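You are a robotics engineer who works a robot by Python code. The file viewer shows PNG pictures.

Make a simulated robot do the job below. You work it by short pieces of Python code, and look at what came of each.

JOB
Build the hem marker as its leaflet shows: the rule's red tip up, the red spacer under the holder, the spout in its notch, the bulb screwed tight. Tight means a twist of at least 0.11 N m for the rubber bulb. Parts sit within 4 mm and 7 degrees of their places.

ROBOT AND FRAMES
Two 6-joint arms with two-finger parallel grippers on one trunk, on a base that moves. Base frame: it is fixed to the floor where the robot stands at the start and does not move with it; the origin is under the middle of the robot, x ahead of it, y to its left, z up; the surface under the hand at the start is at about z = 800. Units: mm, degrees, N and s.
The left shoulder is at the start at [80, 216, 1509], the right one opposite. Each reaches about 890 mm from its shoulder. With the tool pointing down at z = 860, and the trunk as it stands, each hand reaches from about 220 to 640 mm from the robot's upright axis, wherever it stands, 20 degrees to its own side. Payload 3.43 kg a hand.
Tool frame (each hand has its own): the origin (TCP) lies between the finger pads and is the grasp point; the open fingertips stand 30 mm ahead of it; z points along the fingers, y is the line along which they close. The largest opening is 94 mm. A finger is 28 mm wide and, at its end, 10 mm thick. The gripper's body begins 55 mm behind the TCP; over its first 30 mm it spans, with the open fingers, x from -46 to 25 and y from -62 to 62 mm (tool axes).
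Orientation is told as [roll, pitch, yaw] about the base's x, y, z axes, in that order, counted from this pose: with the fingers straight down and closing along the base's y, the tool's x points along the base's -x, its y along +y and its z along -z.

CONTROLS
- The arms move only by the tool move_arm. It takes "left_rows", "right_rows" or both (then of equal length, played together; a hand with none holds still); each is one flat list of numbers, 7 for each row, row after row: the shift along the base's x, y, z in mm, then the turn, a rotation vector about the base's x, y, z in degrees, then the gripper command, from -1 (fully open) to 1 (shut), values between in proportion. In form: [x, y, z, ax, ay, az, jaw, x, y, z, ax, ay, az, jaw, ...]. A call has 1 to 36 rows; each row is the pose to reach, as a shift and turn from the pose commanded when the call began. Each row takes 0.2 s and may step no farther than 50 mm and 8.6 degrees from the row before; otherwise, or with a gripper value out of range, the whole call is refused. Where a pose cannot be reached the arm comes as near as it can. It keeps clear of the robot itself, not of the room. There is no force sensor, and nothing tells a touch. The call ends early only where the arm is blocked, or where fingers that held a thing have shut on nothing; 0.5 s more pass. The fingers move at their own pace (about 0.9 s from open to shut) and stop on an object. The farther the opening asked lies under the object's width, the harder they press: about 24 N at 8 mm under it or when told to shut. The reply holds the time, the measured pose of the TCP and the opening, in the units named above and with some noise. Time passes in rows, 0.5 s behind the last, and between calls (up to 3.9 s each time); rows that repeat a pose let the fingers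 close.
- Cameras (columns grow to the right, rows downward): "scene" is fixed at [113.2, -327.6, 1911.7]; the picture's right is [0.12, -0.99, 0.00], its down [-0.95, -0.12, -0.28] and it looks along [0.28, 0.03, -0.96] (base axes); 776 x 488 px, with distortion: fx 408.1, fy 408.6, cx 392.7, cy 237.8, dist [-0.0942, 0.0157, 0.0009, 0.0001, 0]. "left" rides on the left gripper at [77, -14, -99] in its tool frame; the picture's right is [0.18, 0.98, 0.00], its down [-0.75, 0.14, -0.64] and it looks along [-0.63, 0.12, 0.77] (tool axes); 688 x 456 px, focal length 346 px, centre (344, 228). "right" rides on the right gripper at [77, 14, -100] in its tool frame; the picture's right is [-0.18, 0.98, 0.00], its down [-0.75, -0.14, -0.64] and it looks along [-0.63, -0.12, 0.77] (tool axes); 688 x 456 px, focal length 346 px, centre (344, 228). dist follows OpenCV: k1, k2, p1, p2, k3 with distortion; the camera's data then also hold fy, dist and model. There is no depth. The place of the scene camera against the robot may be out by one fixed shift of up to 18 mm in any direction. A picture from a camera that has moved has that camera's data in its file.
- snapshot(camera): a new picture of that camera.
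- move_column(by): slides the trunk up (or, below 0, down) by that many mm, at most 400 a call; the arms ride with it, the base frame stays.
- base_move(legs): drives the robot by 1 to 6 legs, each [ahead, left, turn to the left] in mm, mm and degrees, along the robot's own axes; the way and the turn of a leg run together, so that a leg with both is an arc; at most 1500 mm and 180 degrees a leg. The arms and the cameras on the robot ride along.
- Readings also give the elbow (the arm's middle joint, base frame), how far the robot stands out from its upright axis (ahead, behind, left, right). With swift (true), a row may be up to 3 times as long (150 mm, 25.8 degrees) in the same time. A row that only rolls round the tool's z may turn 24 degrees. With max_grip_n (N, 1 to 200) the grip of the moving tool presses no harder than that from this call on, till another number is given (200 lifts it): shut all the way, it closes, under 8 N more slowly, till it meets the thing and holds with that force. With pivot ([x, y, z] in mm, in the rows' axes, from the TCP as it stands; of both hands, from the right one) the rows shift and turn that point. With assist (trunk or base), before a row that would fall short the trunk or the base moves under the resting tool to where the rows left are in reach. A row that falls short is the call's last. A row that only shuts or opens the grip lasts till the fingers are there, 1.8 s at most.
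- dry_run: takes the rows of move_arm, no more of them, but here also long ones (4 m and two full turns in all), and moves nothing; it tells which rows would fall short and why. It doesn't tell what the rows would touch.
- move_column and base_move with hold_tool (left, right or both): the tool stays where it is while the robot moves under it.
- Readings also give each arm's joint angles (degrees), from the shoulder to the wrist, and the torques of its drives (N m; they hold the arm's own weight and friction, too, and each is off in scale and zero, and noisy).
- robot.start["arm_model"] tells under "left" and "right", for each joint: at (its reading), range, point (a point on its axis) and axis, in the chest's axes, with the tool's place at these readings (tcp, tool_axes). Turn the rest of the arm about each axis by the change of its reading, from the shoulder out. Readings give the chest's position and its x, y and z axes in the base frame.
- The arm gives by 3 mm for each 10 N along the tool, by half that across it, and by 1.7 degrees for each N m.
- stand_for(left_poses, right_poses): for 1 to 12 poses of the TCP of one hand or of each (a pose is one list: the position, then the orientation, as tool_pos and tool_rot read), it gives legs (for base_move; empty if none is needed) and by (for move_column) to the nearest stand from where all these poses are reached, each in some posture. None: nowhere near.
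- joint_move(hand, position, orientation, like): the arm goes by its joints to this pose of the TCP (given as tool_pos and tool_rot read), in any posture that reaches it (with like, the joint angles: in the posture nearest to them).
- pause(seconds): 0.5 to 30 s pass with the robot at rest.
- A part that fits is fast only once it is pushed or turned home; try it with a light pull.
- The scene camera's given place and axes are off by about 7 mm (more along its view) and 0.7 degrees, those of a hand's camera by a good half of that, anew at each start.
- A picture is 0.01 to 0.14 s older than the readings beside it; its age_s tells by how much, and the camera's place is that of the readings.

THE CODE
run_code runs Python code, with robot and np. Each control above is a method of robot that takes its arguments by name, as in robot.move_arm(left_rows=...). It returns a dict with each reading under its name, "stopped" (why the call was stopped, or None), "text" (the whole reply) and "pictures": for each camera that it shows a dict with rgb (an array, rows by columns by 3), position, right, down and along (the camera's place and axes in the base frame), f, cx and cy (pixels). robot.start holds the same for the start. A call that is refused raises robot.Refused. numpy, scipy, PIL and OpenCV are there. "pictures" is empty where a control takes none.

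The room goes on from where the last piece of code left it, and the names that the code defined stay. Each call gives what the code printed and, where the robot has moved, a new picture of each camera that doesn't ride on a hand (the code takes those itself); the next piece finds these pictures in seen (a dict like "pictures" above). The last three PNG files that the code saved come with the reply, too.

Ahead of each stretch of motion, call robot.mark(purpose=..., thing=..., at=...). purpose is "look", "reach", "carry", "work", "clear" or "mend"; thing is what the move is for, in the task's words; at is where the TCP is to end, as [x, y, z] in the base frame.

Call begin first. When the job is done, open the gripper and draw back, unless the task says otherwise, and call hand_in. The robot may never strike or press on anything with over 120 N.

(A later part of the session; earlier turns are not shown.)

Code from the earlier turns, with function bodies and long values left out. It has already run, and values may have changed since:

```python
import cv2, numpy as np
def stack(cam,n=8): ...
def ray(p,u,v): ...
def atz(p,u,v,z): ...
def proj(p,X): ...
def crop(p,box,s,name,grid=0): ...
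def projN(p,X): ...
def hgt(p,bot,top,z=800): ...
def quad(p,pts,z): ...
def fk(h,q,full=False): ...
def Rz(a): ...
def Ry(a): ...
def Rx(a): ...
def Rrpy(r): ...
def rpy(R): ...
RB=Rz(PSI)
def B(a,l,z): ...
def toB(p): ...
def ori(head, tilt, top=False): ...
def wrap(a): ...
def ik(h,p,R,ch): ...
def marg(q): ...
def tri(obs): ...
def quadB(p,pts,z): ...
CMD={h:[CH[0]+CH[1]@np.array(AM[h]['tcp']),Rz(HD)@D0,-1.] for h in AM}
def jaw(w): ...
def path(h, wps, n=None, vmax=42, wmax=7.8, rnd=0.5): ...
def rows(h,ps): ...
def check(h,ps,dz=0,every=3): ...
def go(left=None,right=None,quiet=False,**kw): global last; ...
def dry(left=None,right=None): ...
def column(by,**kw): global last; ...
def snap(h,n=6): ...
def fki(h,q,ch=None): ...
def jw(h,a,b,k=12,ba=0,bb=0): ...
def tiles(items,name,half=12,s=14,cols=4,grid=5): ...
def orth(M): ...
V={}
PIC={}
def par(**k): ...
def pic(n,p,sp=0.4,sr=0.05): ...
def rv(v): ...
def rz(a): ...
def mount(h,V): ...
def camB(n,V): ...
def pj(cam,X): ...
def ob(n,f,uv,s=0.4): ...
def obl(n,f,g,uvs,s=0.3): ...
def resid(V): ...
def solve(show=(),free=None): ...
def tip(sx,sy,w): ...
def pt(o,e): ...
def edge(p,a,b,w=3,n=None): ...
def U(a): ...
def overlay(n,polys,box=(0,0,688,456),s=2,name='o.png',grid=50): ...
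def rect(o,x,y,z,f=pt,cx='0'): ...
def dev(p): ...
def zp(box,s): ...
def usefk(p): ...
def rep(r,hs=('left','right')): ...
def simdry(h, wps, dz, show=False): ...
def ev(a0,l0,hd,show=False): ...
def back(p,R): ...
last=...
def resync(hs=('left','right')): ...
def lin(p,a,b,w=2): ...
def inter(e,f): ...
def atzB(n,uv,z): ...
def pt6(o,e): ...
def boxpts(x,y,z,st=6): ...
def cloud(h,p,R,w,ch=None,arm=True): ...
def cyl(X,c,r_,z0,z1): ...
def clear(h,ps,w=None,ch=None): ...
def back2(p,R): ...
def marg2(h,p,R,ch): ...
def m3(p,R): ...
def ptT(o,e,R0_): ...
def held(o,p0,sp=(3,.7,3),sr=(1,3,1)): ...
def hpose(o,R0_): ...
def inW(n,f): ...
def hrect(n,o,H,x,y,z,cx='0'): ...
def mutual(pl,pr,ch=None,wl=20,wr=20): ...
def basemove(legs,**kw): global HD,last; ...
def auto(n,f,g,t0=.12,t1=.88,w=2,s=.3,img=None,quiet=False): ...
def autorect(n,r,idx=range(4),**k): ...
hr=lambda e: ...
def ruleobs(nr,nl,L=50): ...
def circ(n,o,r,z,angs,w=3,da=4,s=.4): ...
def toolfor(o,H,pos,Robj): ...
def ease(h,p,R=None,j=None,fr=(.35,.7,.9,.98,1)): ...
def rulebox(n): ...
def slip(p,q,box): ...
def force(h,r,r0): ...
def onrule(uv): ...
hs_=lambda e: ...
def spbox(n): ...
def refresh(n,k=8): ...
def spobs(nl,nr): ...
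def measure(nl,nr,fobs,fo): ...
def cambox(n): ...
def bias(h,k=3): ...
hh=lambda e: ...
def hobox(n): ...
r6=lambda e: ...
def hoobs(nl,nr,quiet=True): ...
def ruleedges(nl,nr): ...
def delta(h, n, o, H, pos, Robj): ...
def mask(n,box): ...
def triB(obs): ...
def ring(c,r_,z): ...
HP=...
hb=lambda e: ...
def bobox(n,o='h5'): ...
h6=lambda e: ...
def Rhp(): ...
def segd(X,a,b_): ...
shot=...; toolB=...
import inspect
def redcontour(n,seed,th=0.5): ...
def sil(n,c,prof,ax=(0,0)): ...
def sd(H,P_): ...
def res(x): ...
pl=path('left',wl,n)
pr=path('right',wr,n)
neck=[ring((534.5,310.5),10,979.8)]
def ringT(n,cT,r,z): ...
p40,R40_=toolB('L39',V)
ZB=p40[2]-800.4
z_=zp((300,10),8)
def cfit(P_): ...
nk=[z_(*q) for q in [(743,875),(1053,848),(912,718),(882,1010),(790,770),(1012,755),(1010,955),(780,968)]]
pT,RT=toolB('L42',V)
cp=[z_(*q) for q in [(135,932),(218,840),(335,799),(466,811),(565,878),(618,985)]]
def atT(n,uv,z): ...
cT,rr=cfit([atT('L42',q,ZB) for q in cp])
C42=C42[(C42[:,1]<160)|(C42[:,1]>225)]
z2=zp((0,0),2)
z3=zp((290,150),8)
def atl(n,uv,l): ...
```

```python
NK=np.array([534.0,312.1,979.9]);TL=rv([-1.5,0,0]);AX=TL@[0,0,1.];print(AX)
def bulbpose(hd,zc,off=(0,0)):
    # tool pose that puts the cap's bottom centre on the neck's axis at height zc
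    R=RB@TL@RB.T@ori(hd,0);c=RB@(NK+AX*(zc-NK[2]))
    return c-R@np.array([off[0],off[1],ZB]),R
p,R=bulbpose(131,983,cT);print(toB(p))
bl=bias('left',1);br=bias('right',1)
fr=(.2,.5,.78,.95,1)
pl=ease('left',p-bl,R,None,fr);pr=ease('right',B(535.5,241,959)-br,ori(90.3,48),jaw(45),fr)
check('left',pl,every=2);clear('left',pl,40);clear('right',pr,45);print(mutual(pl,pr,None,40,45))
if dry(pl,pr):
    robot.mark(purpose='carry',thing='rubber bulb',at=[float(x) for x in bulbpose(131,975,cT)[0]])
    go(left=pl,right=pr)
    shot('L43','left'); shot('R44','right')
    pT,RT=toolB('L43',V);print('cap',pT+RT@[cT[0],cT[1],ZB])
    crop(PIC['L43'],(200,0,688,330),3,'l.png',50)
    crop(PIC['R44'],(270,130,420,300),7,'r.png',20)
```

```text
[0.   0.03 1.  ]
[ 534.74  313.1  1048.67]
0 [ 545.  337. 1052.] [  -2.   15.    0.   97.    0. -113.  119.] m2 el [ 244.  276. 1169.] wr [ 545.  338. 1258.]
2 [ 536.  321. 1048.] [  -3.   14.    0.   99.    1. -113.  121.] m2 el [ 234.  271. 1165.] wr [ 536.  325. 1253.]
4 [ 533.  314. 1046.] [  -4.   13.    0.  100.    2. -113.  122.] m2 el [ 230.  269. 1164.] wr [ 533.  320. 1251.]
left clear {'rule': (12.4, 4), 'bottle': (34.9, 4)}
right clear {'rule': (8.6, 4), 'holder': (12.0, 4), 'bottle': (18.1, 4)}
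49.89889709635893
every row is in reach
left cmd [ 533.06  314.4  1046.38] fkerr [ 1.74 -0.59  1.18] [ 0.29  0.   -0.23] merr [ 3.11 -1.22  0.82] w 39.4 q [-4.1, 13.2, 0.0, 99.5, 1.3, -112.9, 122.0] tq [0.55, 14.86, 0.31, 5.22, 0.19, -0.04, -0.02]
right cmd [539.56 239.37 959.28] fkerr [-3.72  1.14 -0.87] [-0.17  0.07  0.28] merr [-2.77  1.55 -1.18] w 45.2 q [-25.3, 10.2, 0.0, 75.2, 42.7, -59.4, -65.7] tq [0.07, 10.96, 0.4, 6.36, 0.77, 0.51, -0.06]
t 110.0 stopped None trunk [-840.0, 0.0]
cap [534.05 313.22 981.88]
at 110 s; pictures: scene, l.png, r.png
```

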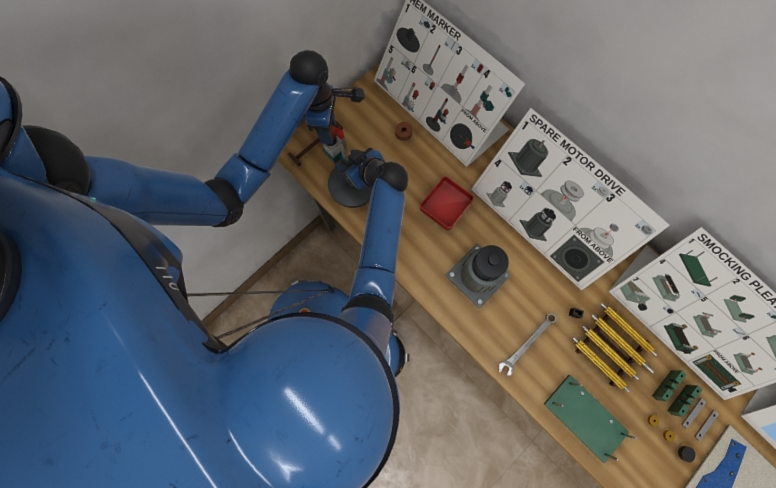

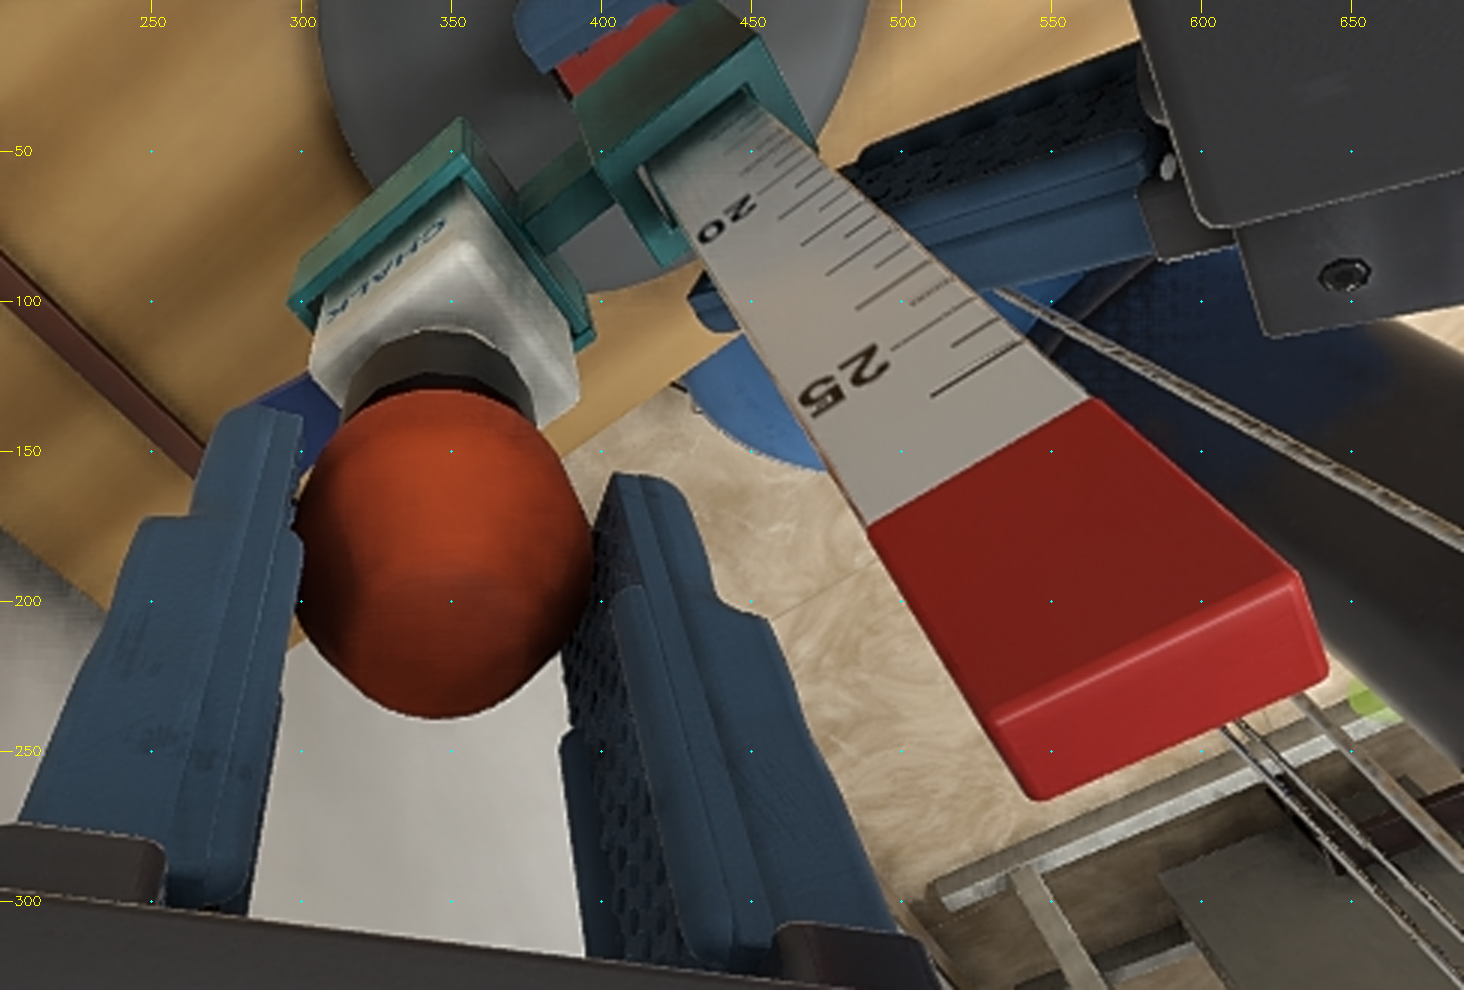

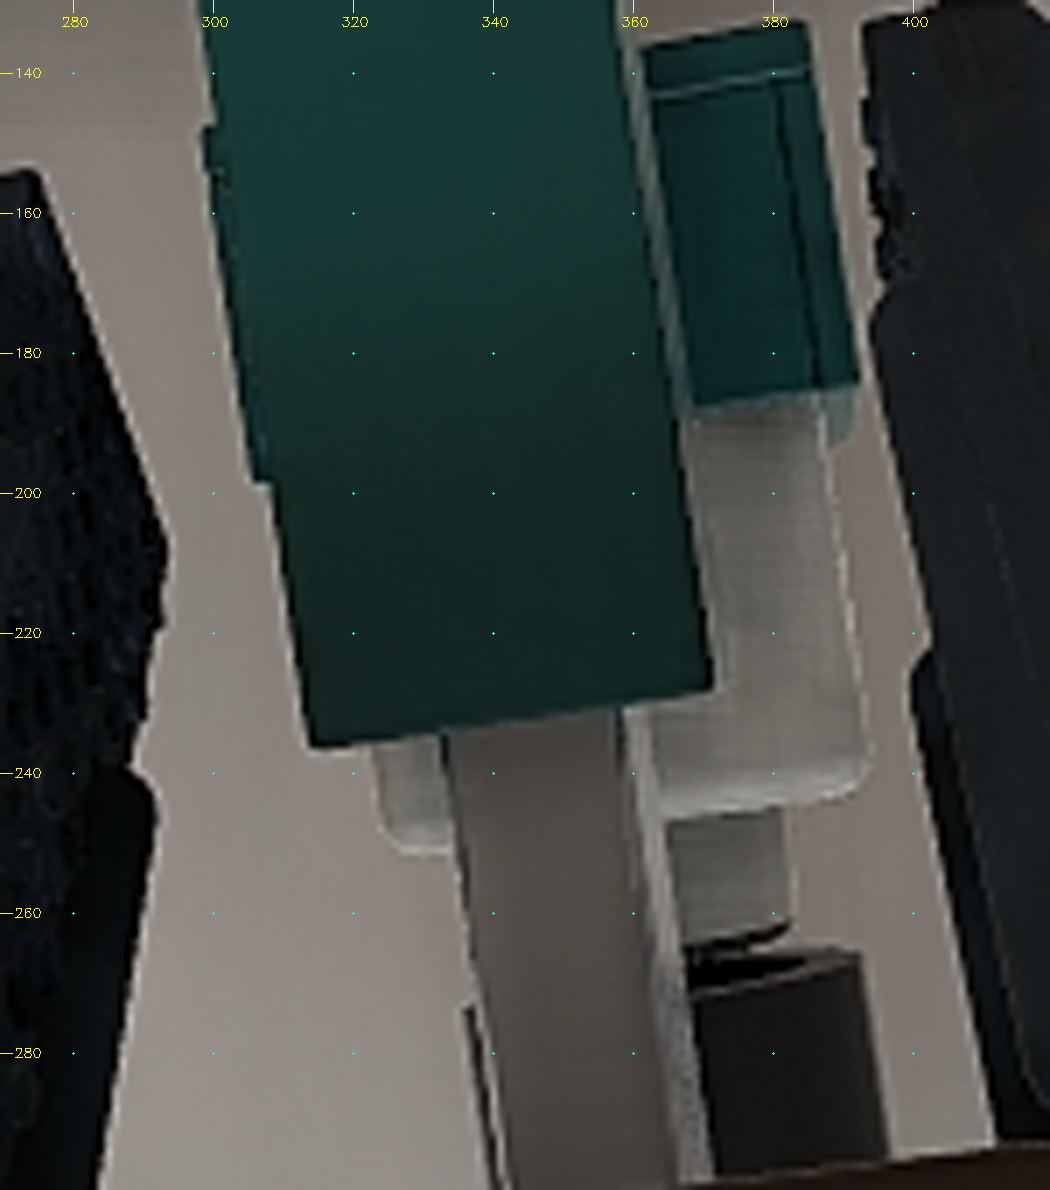

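```python
z3=zp((270,130),7);z4=zp((200,0),3)
print('neck edge',atl('R44',z3(794,915),312),'cap',[atl('R44',z3(*q),313) for q in [(861,952),(463,1007),(805,960)]])
print('sleeve',[atl('R44',z3(*q),241) for q in [(311,749),(715,687)]],toolB('R44',V)[0])
print('rim',[atzB('L43',z4(*q),942) for q in [(466,151),(287,301),(596,335)]])
print('sleeve top',[atzB('L43',z4(*q),963) for q in [(601,169),(756,34),(660,266)]])
for zt in (1092,1094,1096): print('rule top',[atzB('L43',z4(*q),zt) for q in [(992,724),(1298,572),(1332,677),(1036,805)]])
print('rule red',[atzB('L43',z4(*q),1072) for q in [(866,527),(1097,395)]])
crop(PIC['L43'],(280,20,420,160),8,'l.png',20)
# gripper body edge as seen by its own camera
for zz in (-55,-58): print([atT('L42',z2(*q),zz) for q in [(200,571),(1205,689)]])
```

```text
neck edge [523.47 312.   979.32] cap [array([518.75, 313.  , 982.94]), array([550.45, 313.  , 983.05]), array([523.15, 313.  , 982.97])]
sleeve [array([545.49, 241.  , 963.58]), array([525.06, 241.  , 963.45])] [535.84 240.5  958.41]
rim [array([555.81, 288.89, 942.  ]), array([556.28, 331.3 , 942.  ]), array([513.87, 288.72, 942.  ])]
sleeve top [array([544.58, 271.63, 963.  ]), array([545.87, 243.8 , 963.  ]), array([525.68, 271.91, 963.  ])]
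rule top [array([ 537.49,  267.93, 1092.  ]), array([ 537.98,  249.93, 1092.  ]), array([ 527.84,  249.81, 1092.  ]), array([ 528.02,  268.16, 1092.  ])]
rule top [array([ 539.82,  267.99, 1094.  ]), array([ 540.29,  250.72, 1094.  ]), array([ 530.57,  250.6 , 1094.  ]), array([ 530.73,  268.21, 1094.  ])]
rule top [array([ 542.16,  268.05, 1096.  ]), array([ 542.61,  251.5 , 1096.  ]), array([ 533.29,  251.39, 1096.  ]), array([ 533.45,  268.26, 1096.  ])]
rule red [array([ 540.97,  267.86, 1072.  ]), array([ 540.88,  250.44, 1072.  ])]
[array([ 23.  , -47.22, -55.  ]), array([ 23.02,  47.35, -55.  ])]
[array([ 27.06, -44.73, -58.  ]), array([ 27.09,  42.4 , -58.  ])]
at 110 s; pictures: l.png
```

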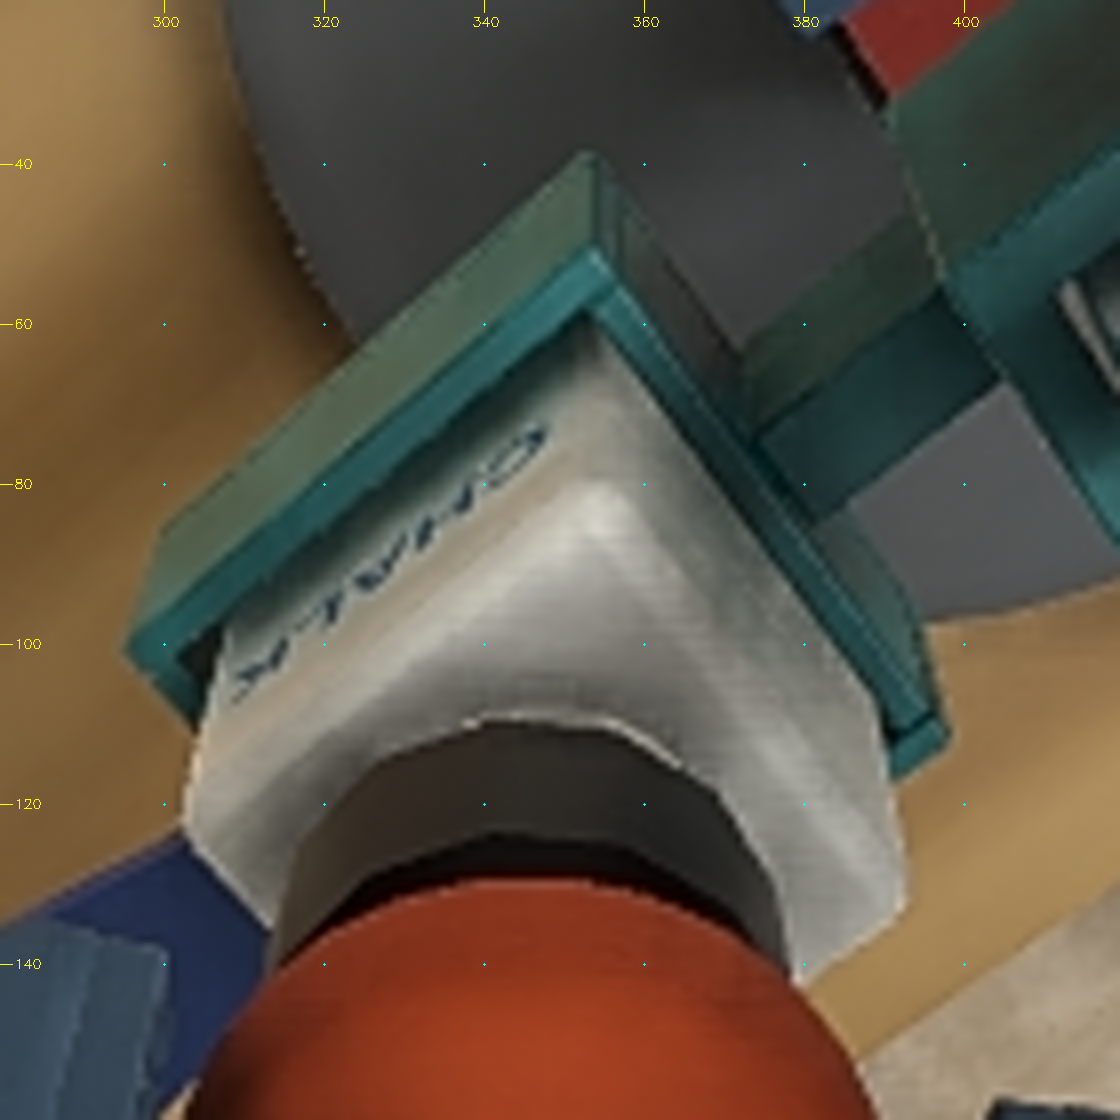

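```python
rfree=last
p0,R0c,_=CMD['left']
go(left=[[p0+B(-0.4,-1.4,-1),R0c,1],[p0+B(-0.4,-1.5,-4),R0c,1],[p0+B(-0.4,-1.6,-7.5),R0c,1]])
shot('L44','left'); shot('R45','right')
pT,RT=toolB('L44',V);print('cap',pT+RT@[cT[0],cT[1],ZB],'force',force('left',last,rfree))
crop(PIC['L44'],(280,20,420,250),5,'l.png',20)
crop(PIC['R45'],(270,130,420,300),7,'r.png',20)
```

```text
left cmd [ 532.66  312.8  1038.88] fkerr [1.5  0.13 1.95] [ 0.28  0.01 -0.2 ] merr [ 3.49 -1.83  1.82] w 39.4 q [-4.2, 12.8, 0.0, 98.8, 1.3, -111.8, 122.1] tq [0.78, 15.68, 0.41, 5.23, 0.19, -0.15, -0.09]
t 110.9 stopped None trunk [-840.0, 0.0]
cap [533.41 312.32 975.15] force [-0.45  0.04  0.93]
at 111 s; pictures: scene, l.png, r.png
```

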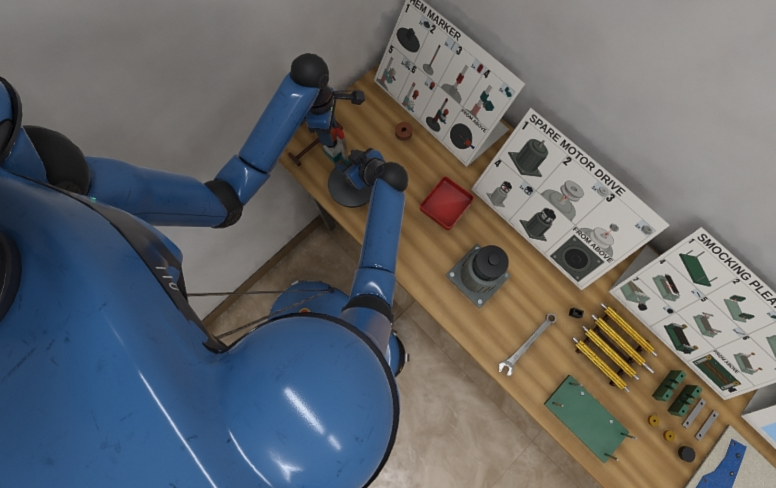

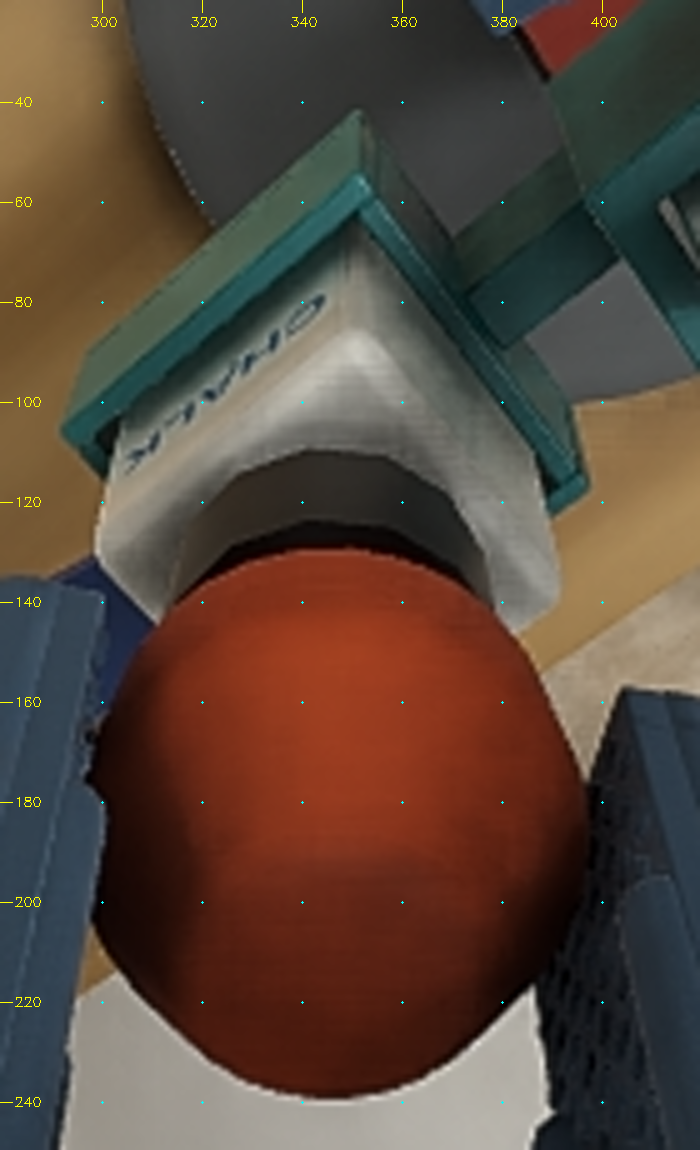

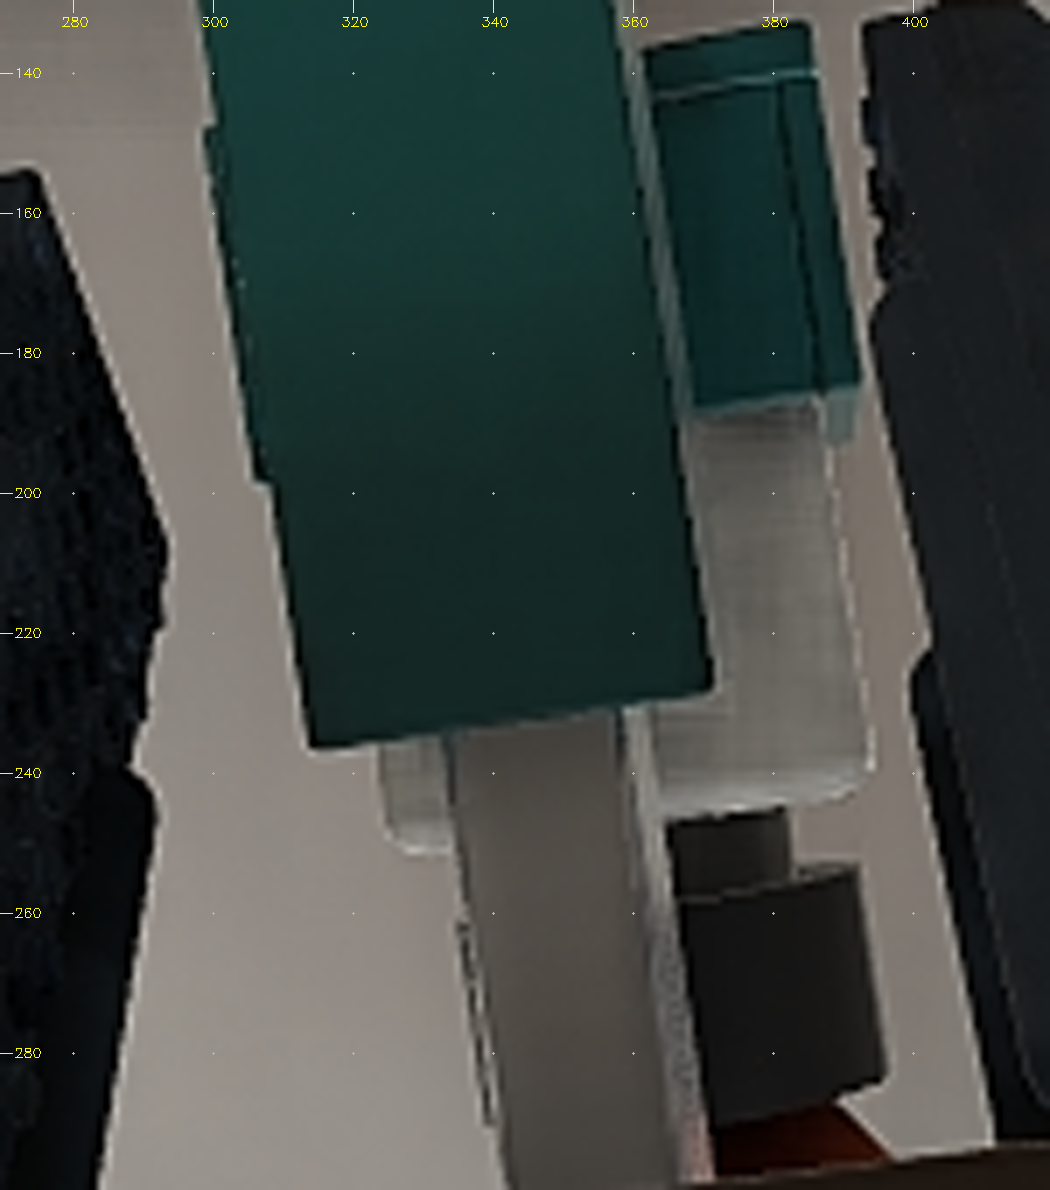

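```python
p0,R0c,_=CMD['left']
go(left=[[p0+B(0.1,-0.2,-3),R0c,1]])
shot('L45','left'); shot('R46','right')
pT,RT=toolB('L45',V);print('cap',pT+RT@[cT[0],cT[1],ZB],'force',force('left',last,rfree))
crop(PIC['L45'],(280,20,420,250),5,'l.png',20)
crop(PIC['R46'],(270,130,420,300),7,'r.png',20)
```

```text
left cmd [ 532.76  312.6  1035.88] fkerr [2.68 0.19 4.08] [ 0.2  -0.11 -0.23] merr [ 3.32 -1.55  4.62] w 39.4 q [-4.2, 12.9, 0.0, 98.5, 1.4, -111.5, 122.1] tq [0.09, 11.64, 0.44, 3.69, 0.1, 0.11, 0.03]
t 111.3 stopped None trunk [-840.0, 0.0]
cap [534.83 312.09 974.28] force [ 0.58  0.18 -6.2 ]
at 111 s; pictures: scene, l.png, r.png
```

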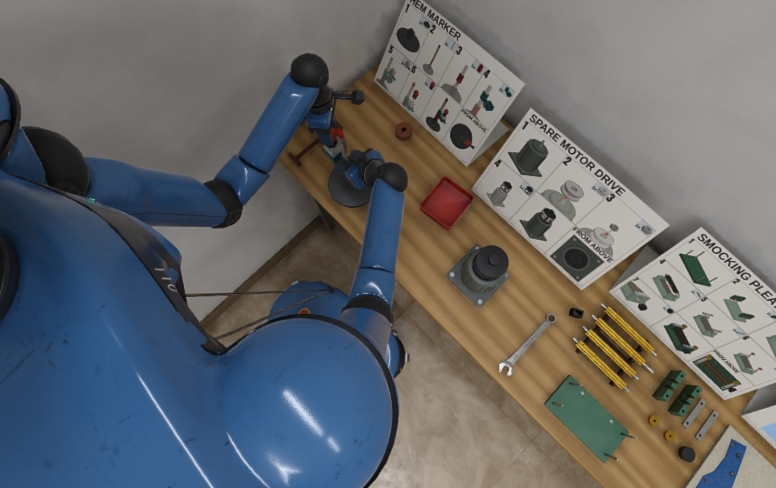

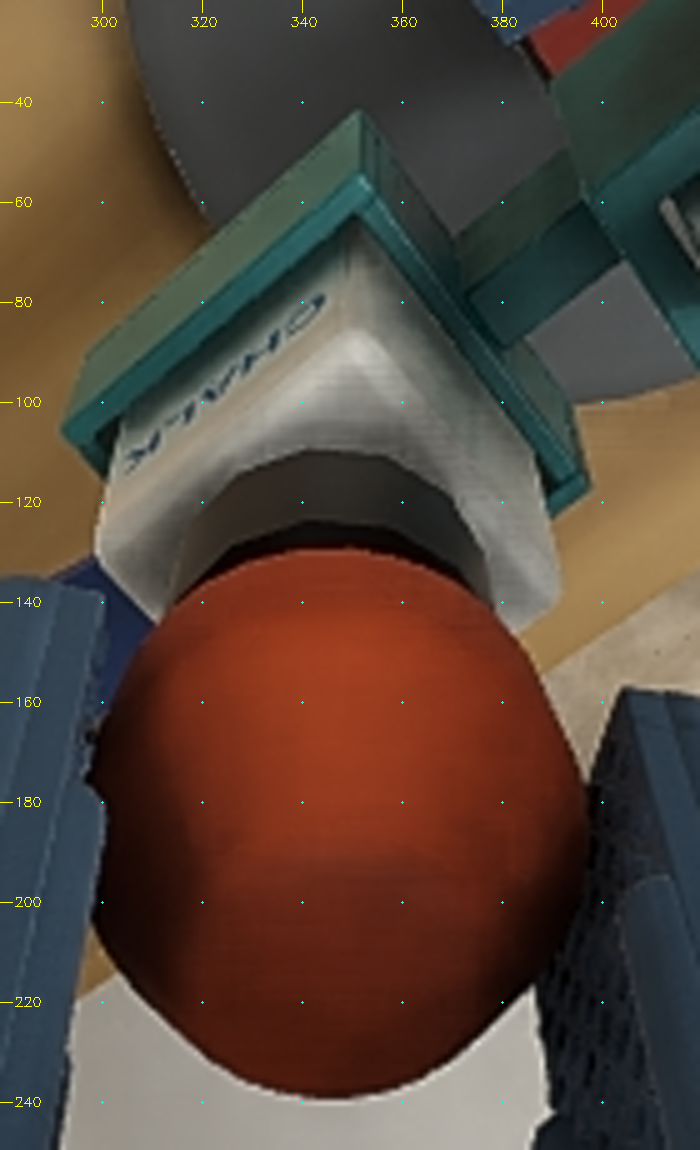

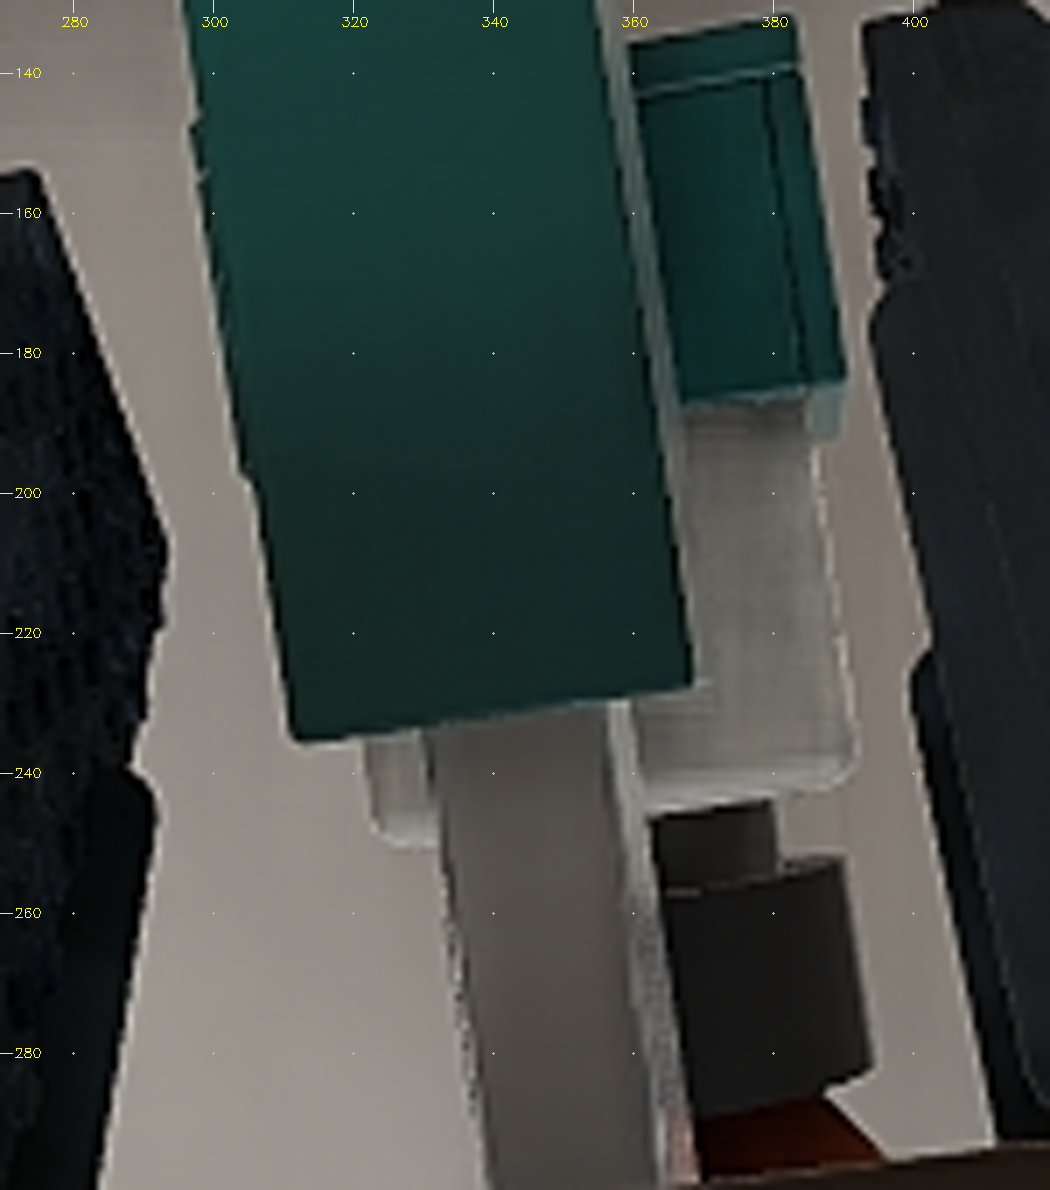

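```python
HDL=131.
def roll(dh,dz=0,j0=None,j1=None,off=(0,0),sh=None,start=None,step=22):
    # turn about the tool's own axis by dh (heading, seen from above), sinking dz
    p0,R0c,j=start or CMD['left'];j0=j if j0 is None else j0;j1=j0 if j1 is None else j1
    n=int(np.ceil(abs(dh)/step));o=np.array([off[0],off[1],0.]);out=[]
    for i in range(1,n+1):
        f=i/n;R=R0c@Rz(-dh*f);out.append([p0+R0c@o-R@o+R0c[:,2]*dz*f+(0 if sh is None else sh*f),R,j0+(j1-j0)*f])
    return out
ps=roll(-84,0.3,off=cT)
def rulegap(ps,w,b=np.zeros(3)):
    X=np.vstack([cloud('left',p+b,R,w,arm=False) for p,R,j in ps]);d=np.maximum(np.abs(X-[536,259.3,947])-[5,9,147.5],0);return np.linalg.norm(d,axis=1).min()
print(rulegap(ps,40,B(2,0,2)),rulegap(ps,50,B(2,0,-5)),mutual(ps,[CMD['right']]*len(ps),None,40,45))
robot.mark(purpose='work',thing='rubber bulb',at=[float(x) for x in ps[-1][0]])
if dry(ps):
    go(left=ps);HDL-=84
    shot('L46','left'); shot('R47','right')
    pT,RT=toolB('L46',V);print('cap',pT+RT@[cT[0],cT[1],ZB],'force',force('left',last,rfree))
    crop(PIC['L46'],(0,0,688,456),2,'l.png',50)
    crop(PIC['R47'],(270,130,420,300),7,'r.png',20)
```

```text
4.512628870699287 4.512628870699287 45.57559976272541
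every row is in reach
left cmd [ 531.31  312.57 1035.58] fkerr [ 3.33 -0.26  4.32] [ 0.15 -0.41  0.24] merr [ 2.08 -1.51  4.12] w 39.4 q [-4.2, 12.6, 0.0, 98.9, 1.5, -111.3, 38.6] tq [0.2, 11.5, 0.33, 3.94, 0.43, -0.03, -0.09]
t 112.6 stopped None trunk [-840.0, 0.0]
cap [535.82 311.59 974.23] force [ 0.11 -1.29 -5.26]
at 113 s; pictures: scene, l.png, r.png
```

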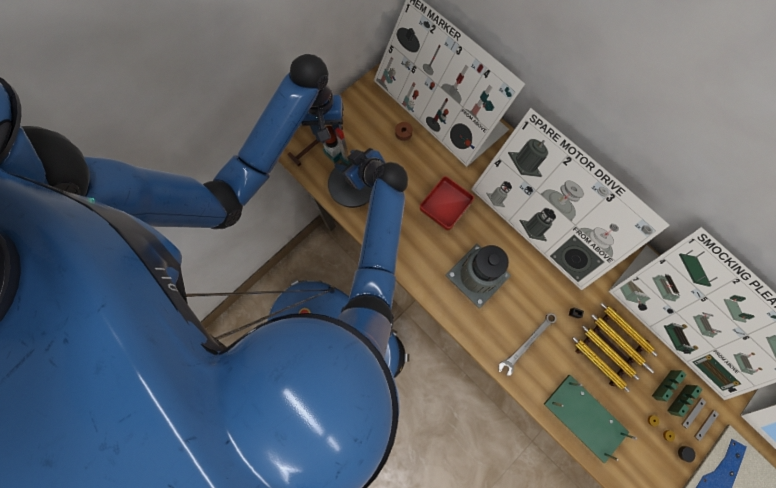

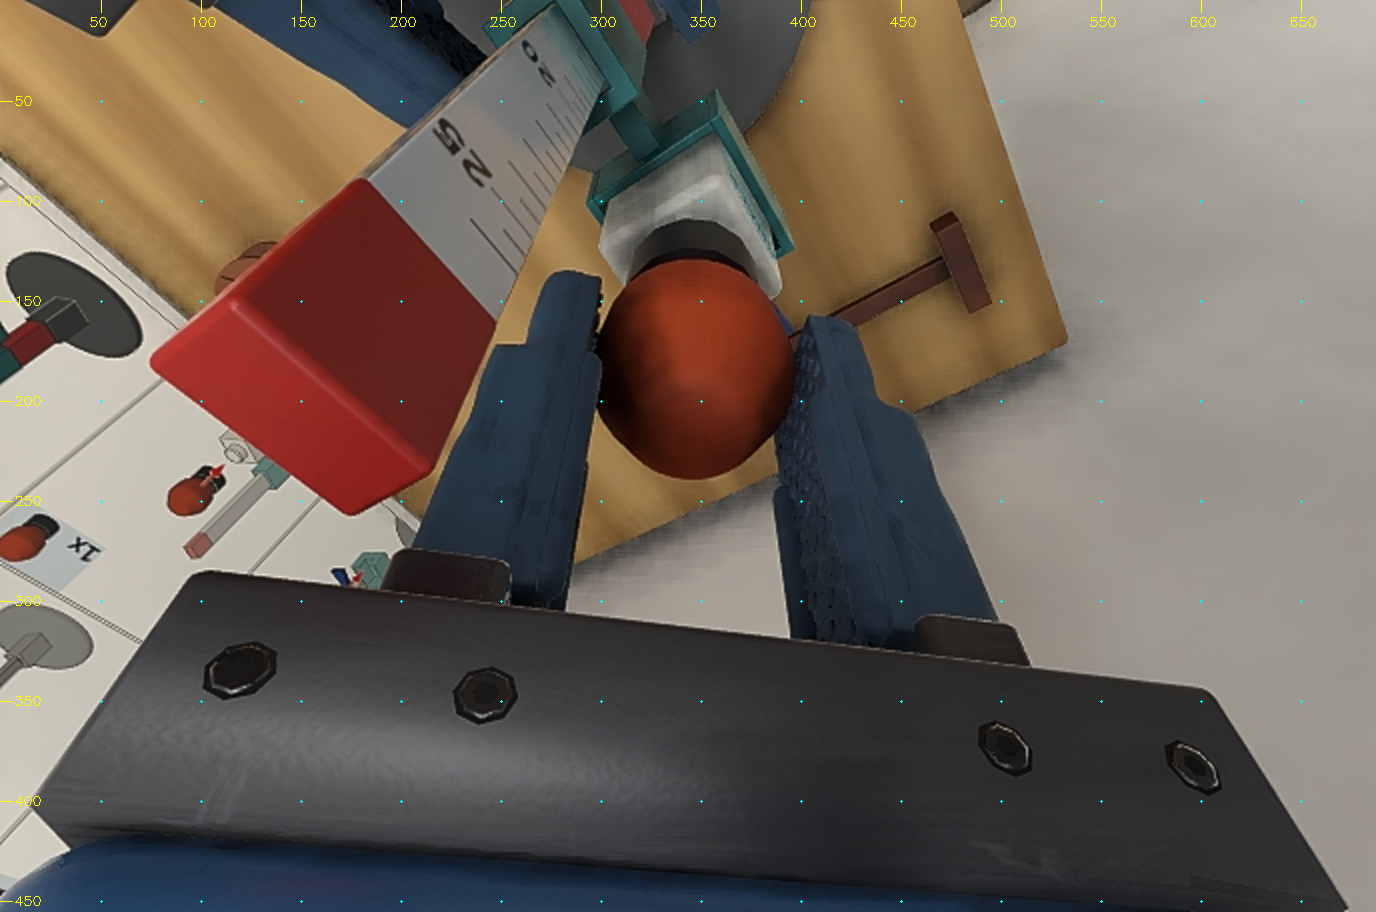

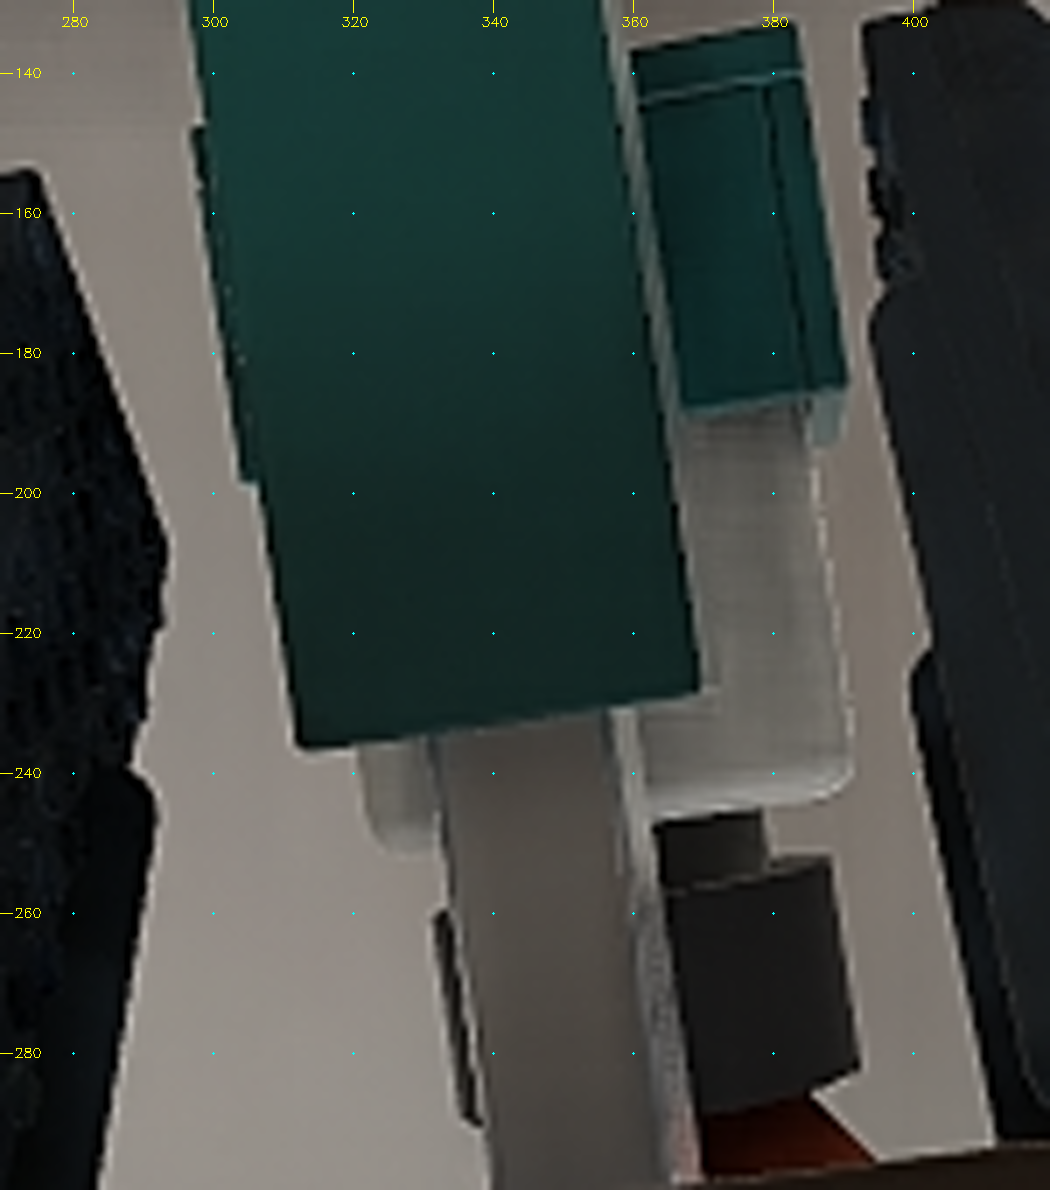

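```python
def edge(g,x,y0,y1,sgn=-1):
    v=g[y0:y1,x];d=np.clip(sgn*np.diff(v),0,None);k=d.argmax();s=slice(max(k-1,0),k+2);return y0+.5+(d[s]*np.arange(len(d))[s]).sum()/d[s].sum()
def gap(n):
    g=PIC[n]['rgb'].astype(float).mean(2)
    xe=380+np.diff(g[266,380:400]).argmax()   # cap's outer edge
    sh=np.mean([edge(g,x,238,252) for x in range(xe-22,xe-15)])
    r=PIC[n]['rgb'].astype(float);r=r[...,0]-r[...,2]
    return xe,round(sh,2),round(np.mean([edge(g,x,272,292,1) for x in (xe-1,xe)])-sh,2),round(np.mean([edge(g,x,int(sh)-1,262) for x in range(xe-7,xe-3)])-sh,2)
for n in ('R45','R46','R47'): print(n,gap(n))
p0,R0c,_=CMD['left'];JO=jaw(49)
ps=[[p0,R0c,JO]];ps+=roll(86,-0.7,sh=R0c@[cT[0],cT[1],0],start=ps[-1])
print(rulegap(ps,49,B(2,0,2)))
go(left=ps);HDL+=86
shot('L47','left'); shot('R48','right');print(gap('R48'))
overlay('L47',[ringT('L47',(0,0),15.8,toolB('L47',V)[0][2]-974.2)],(200,0,688,330),3,'l.png',50)
crop(PIC['R48'],(270,130,420,300),7,'r.png',20)
```

```text
R45 (np.int64(393), np.float64(245.67), np.float64(39.55), np.float64(7.46))
R46 (np.int64(392), np.float64(244.53), np.float64(39.1), np.float64(7.17))
R47 (np.int64(390), np.float64(245.82), np.float64(37.88), np.float64(5.87))
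4.512628870699287
left cmd [ 532.02  313.41 1036.26] fkerr [ 2.35 -0.46  2.41] [0.26 0.11 0.1 ] merr [ 2.45 -0.19  2.34] w 49.4 q [-4.2, 12.8, 0.0, 98.4, 1.3, -111.5, 124.4] tq [-0.11, 14.5, 0.42, 5.44, 0.05, -0.13, -0.1]
t 114.5 stopped None trunk [-840.0, 0.0]
(np.int64(391), np.float64(246.03), np.float64(37.54), np.float64(5.47))
at 114 s; pictures: scene, l.png, r.png
```

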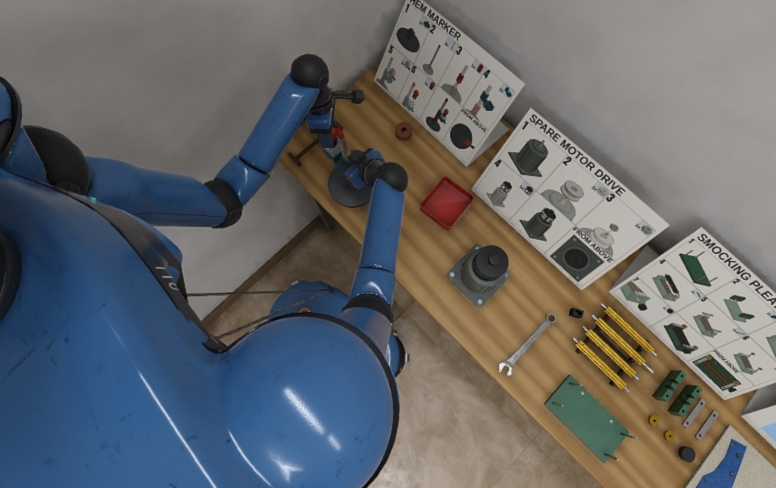

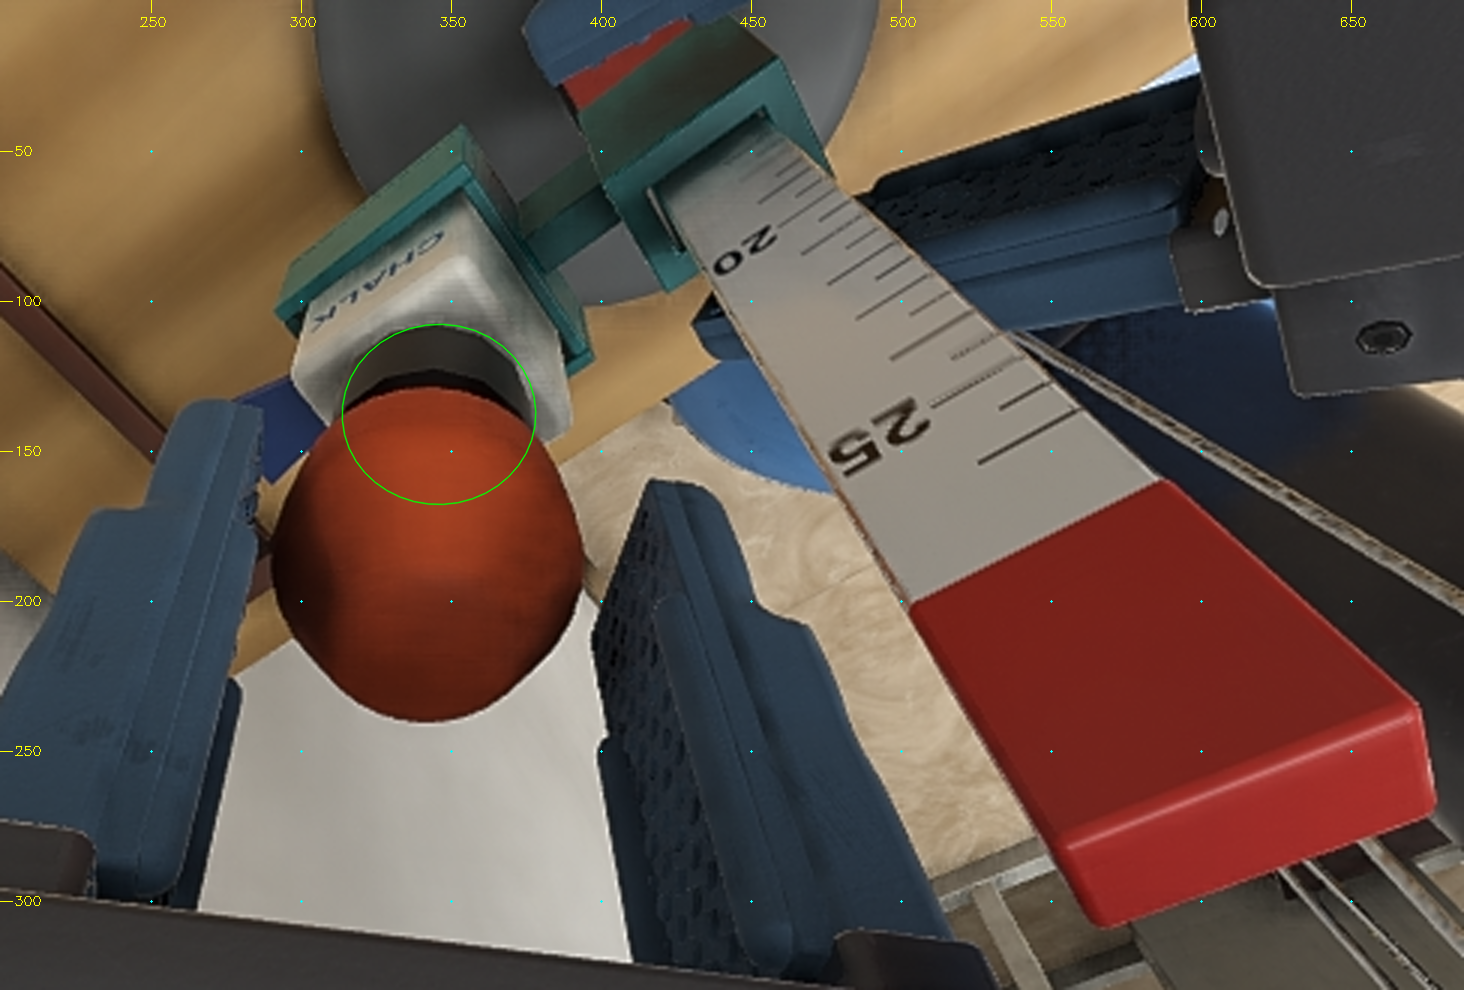

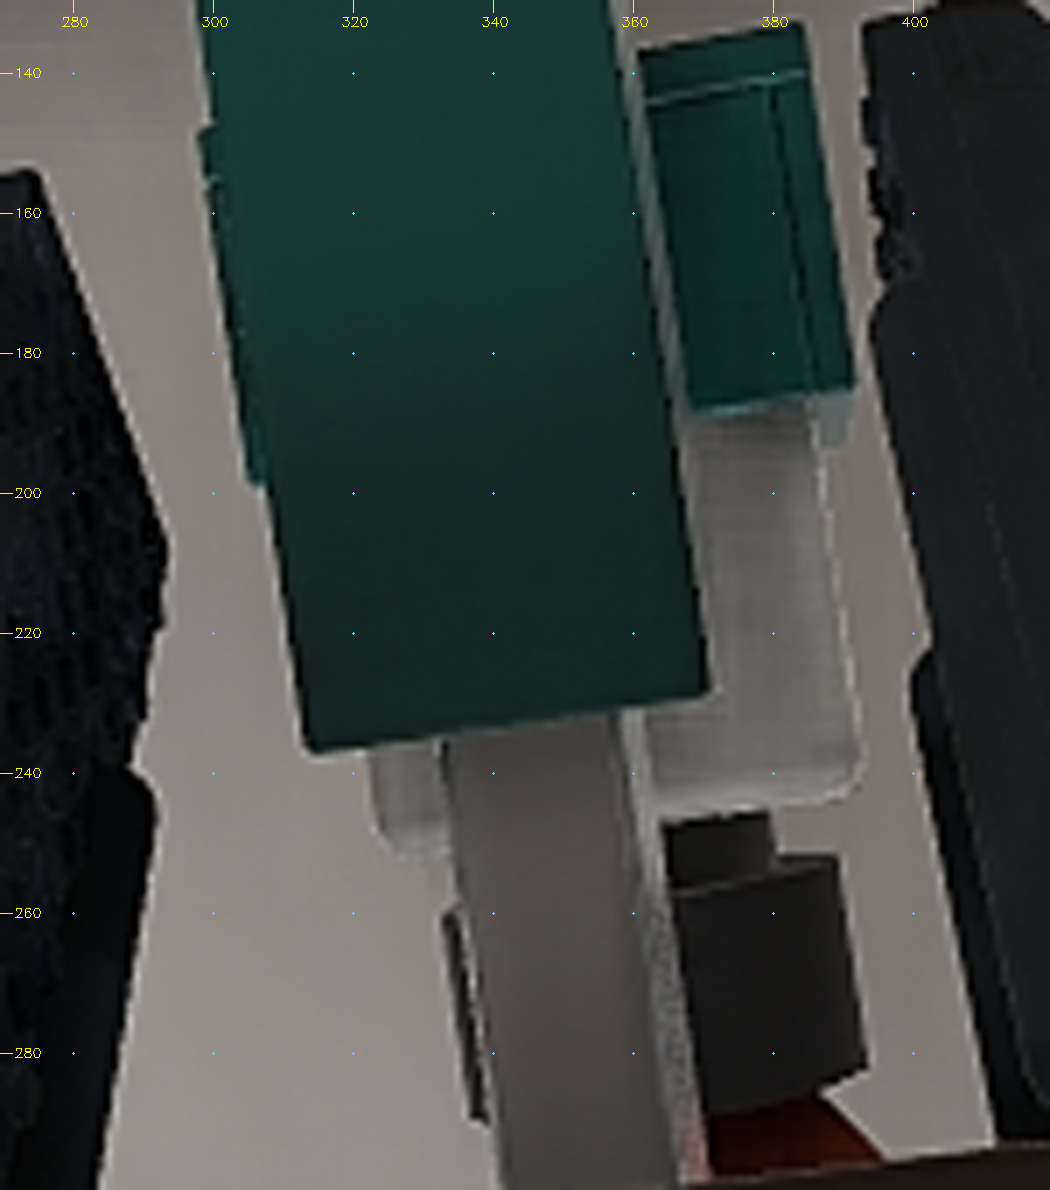

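```python
robot.mark(purpose='work',thing='holder (steadied while the bulb is screwed)',at=[float(x) for x in CMD['right'][0]])
go(right=[[CMD['right'][0],CMD['right'][1],1.0]],max_grip_n=200);rR0=last
robot.mark(purpose='work',thing='rubber bulb',at=[float(x) for x in CMD['left'][0]])
def stroke(dh=-86,dz=0.9,N=8):
    global HDL
    p0,R0c,_=CMD['left'];ps=[[p0,R0c,1.0]];ps+=roll(dh,dz,start=ps[-1]);r=go(left=ps,max_grip_n=N);HDL+=dh;return r
def back(dh=86,dz=-0.3,sh=None):
    global HDL
    p0,R0c,_=CMD['left'];ps=[[p0,R0c,JO]];ps+=roll(dh,dz,sh=sh,start=ps[-1]);r=go(left=ps);HDL+=dh;return r
stroke()
shot('L48','left'); shot('R49','right');print(force('left',last,rfree),last['right_gripper_width'])
crop(PIC['L48'],(200,0,500,300),4,'l.png',50)
crop(PIC['R49'],(270,130,420,300),6,'r.png',20)
```

```text
right cmd [539.56 239.37 959.28] fkerr [-3.91  1.54 -0.57] [-0.27  0.01  0.26] merr [-3.51  1.35  0.22] w 21.0 q [-25.4, 10.2, 0.0, 75.3, 42.5, -59.4, -65.5] tq [-0.82, 8.95, 0.46, 5.82, 0.66, 0.16, -0.01]
t 115.6 stopped None trunk [-840.0, 0.0]
left cmd [ 532.02  313.38 1035.36] fkerr [ 1.77 -0.39  1.86] [-0.1  -0.06 -0.43] merr [ 2.75 -0.7   1.74] w 40.0 q [-4.0, 12.6, 0.0, 98.4, 1.7, -111.2, 37.8] tq [0.56, 14.35, 0.33, 5.28, 0.28, -0.29, -0.05]
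t 117.9 stopped None trunk [-840.0, 0.0]
[-1.17 -0.56  0.54] 21.0
at 118 s; pictures: scene, l.png, r.png
```

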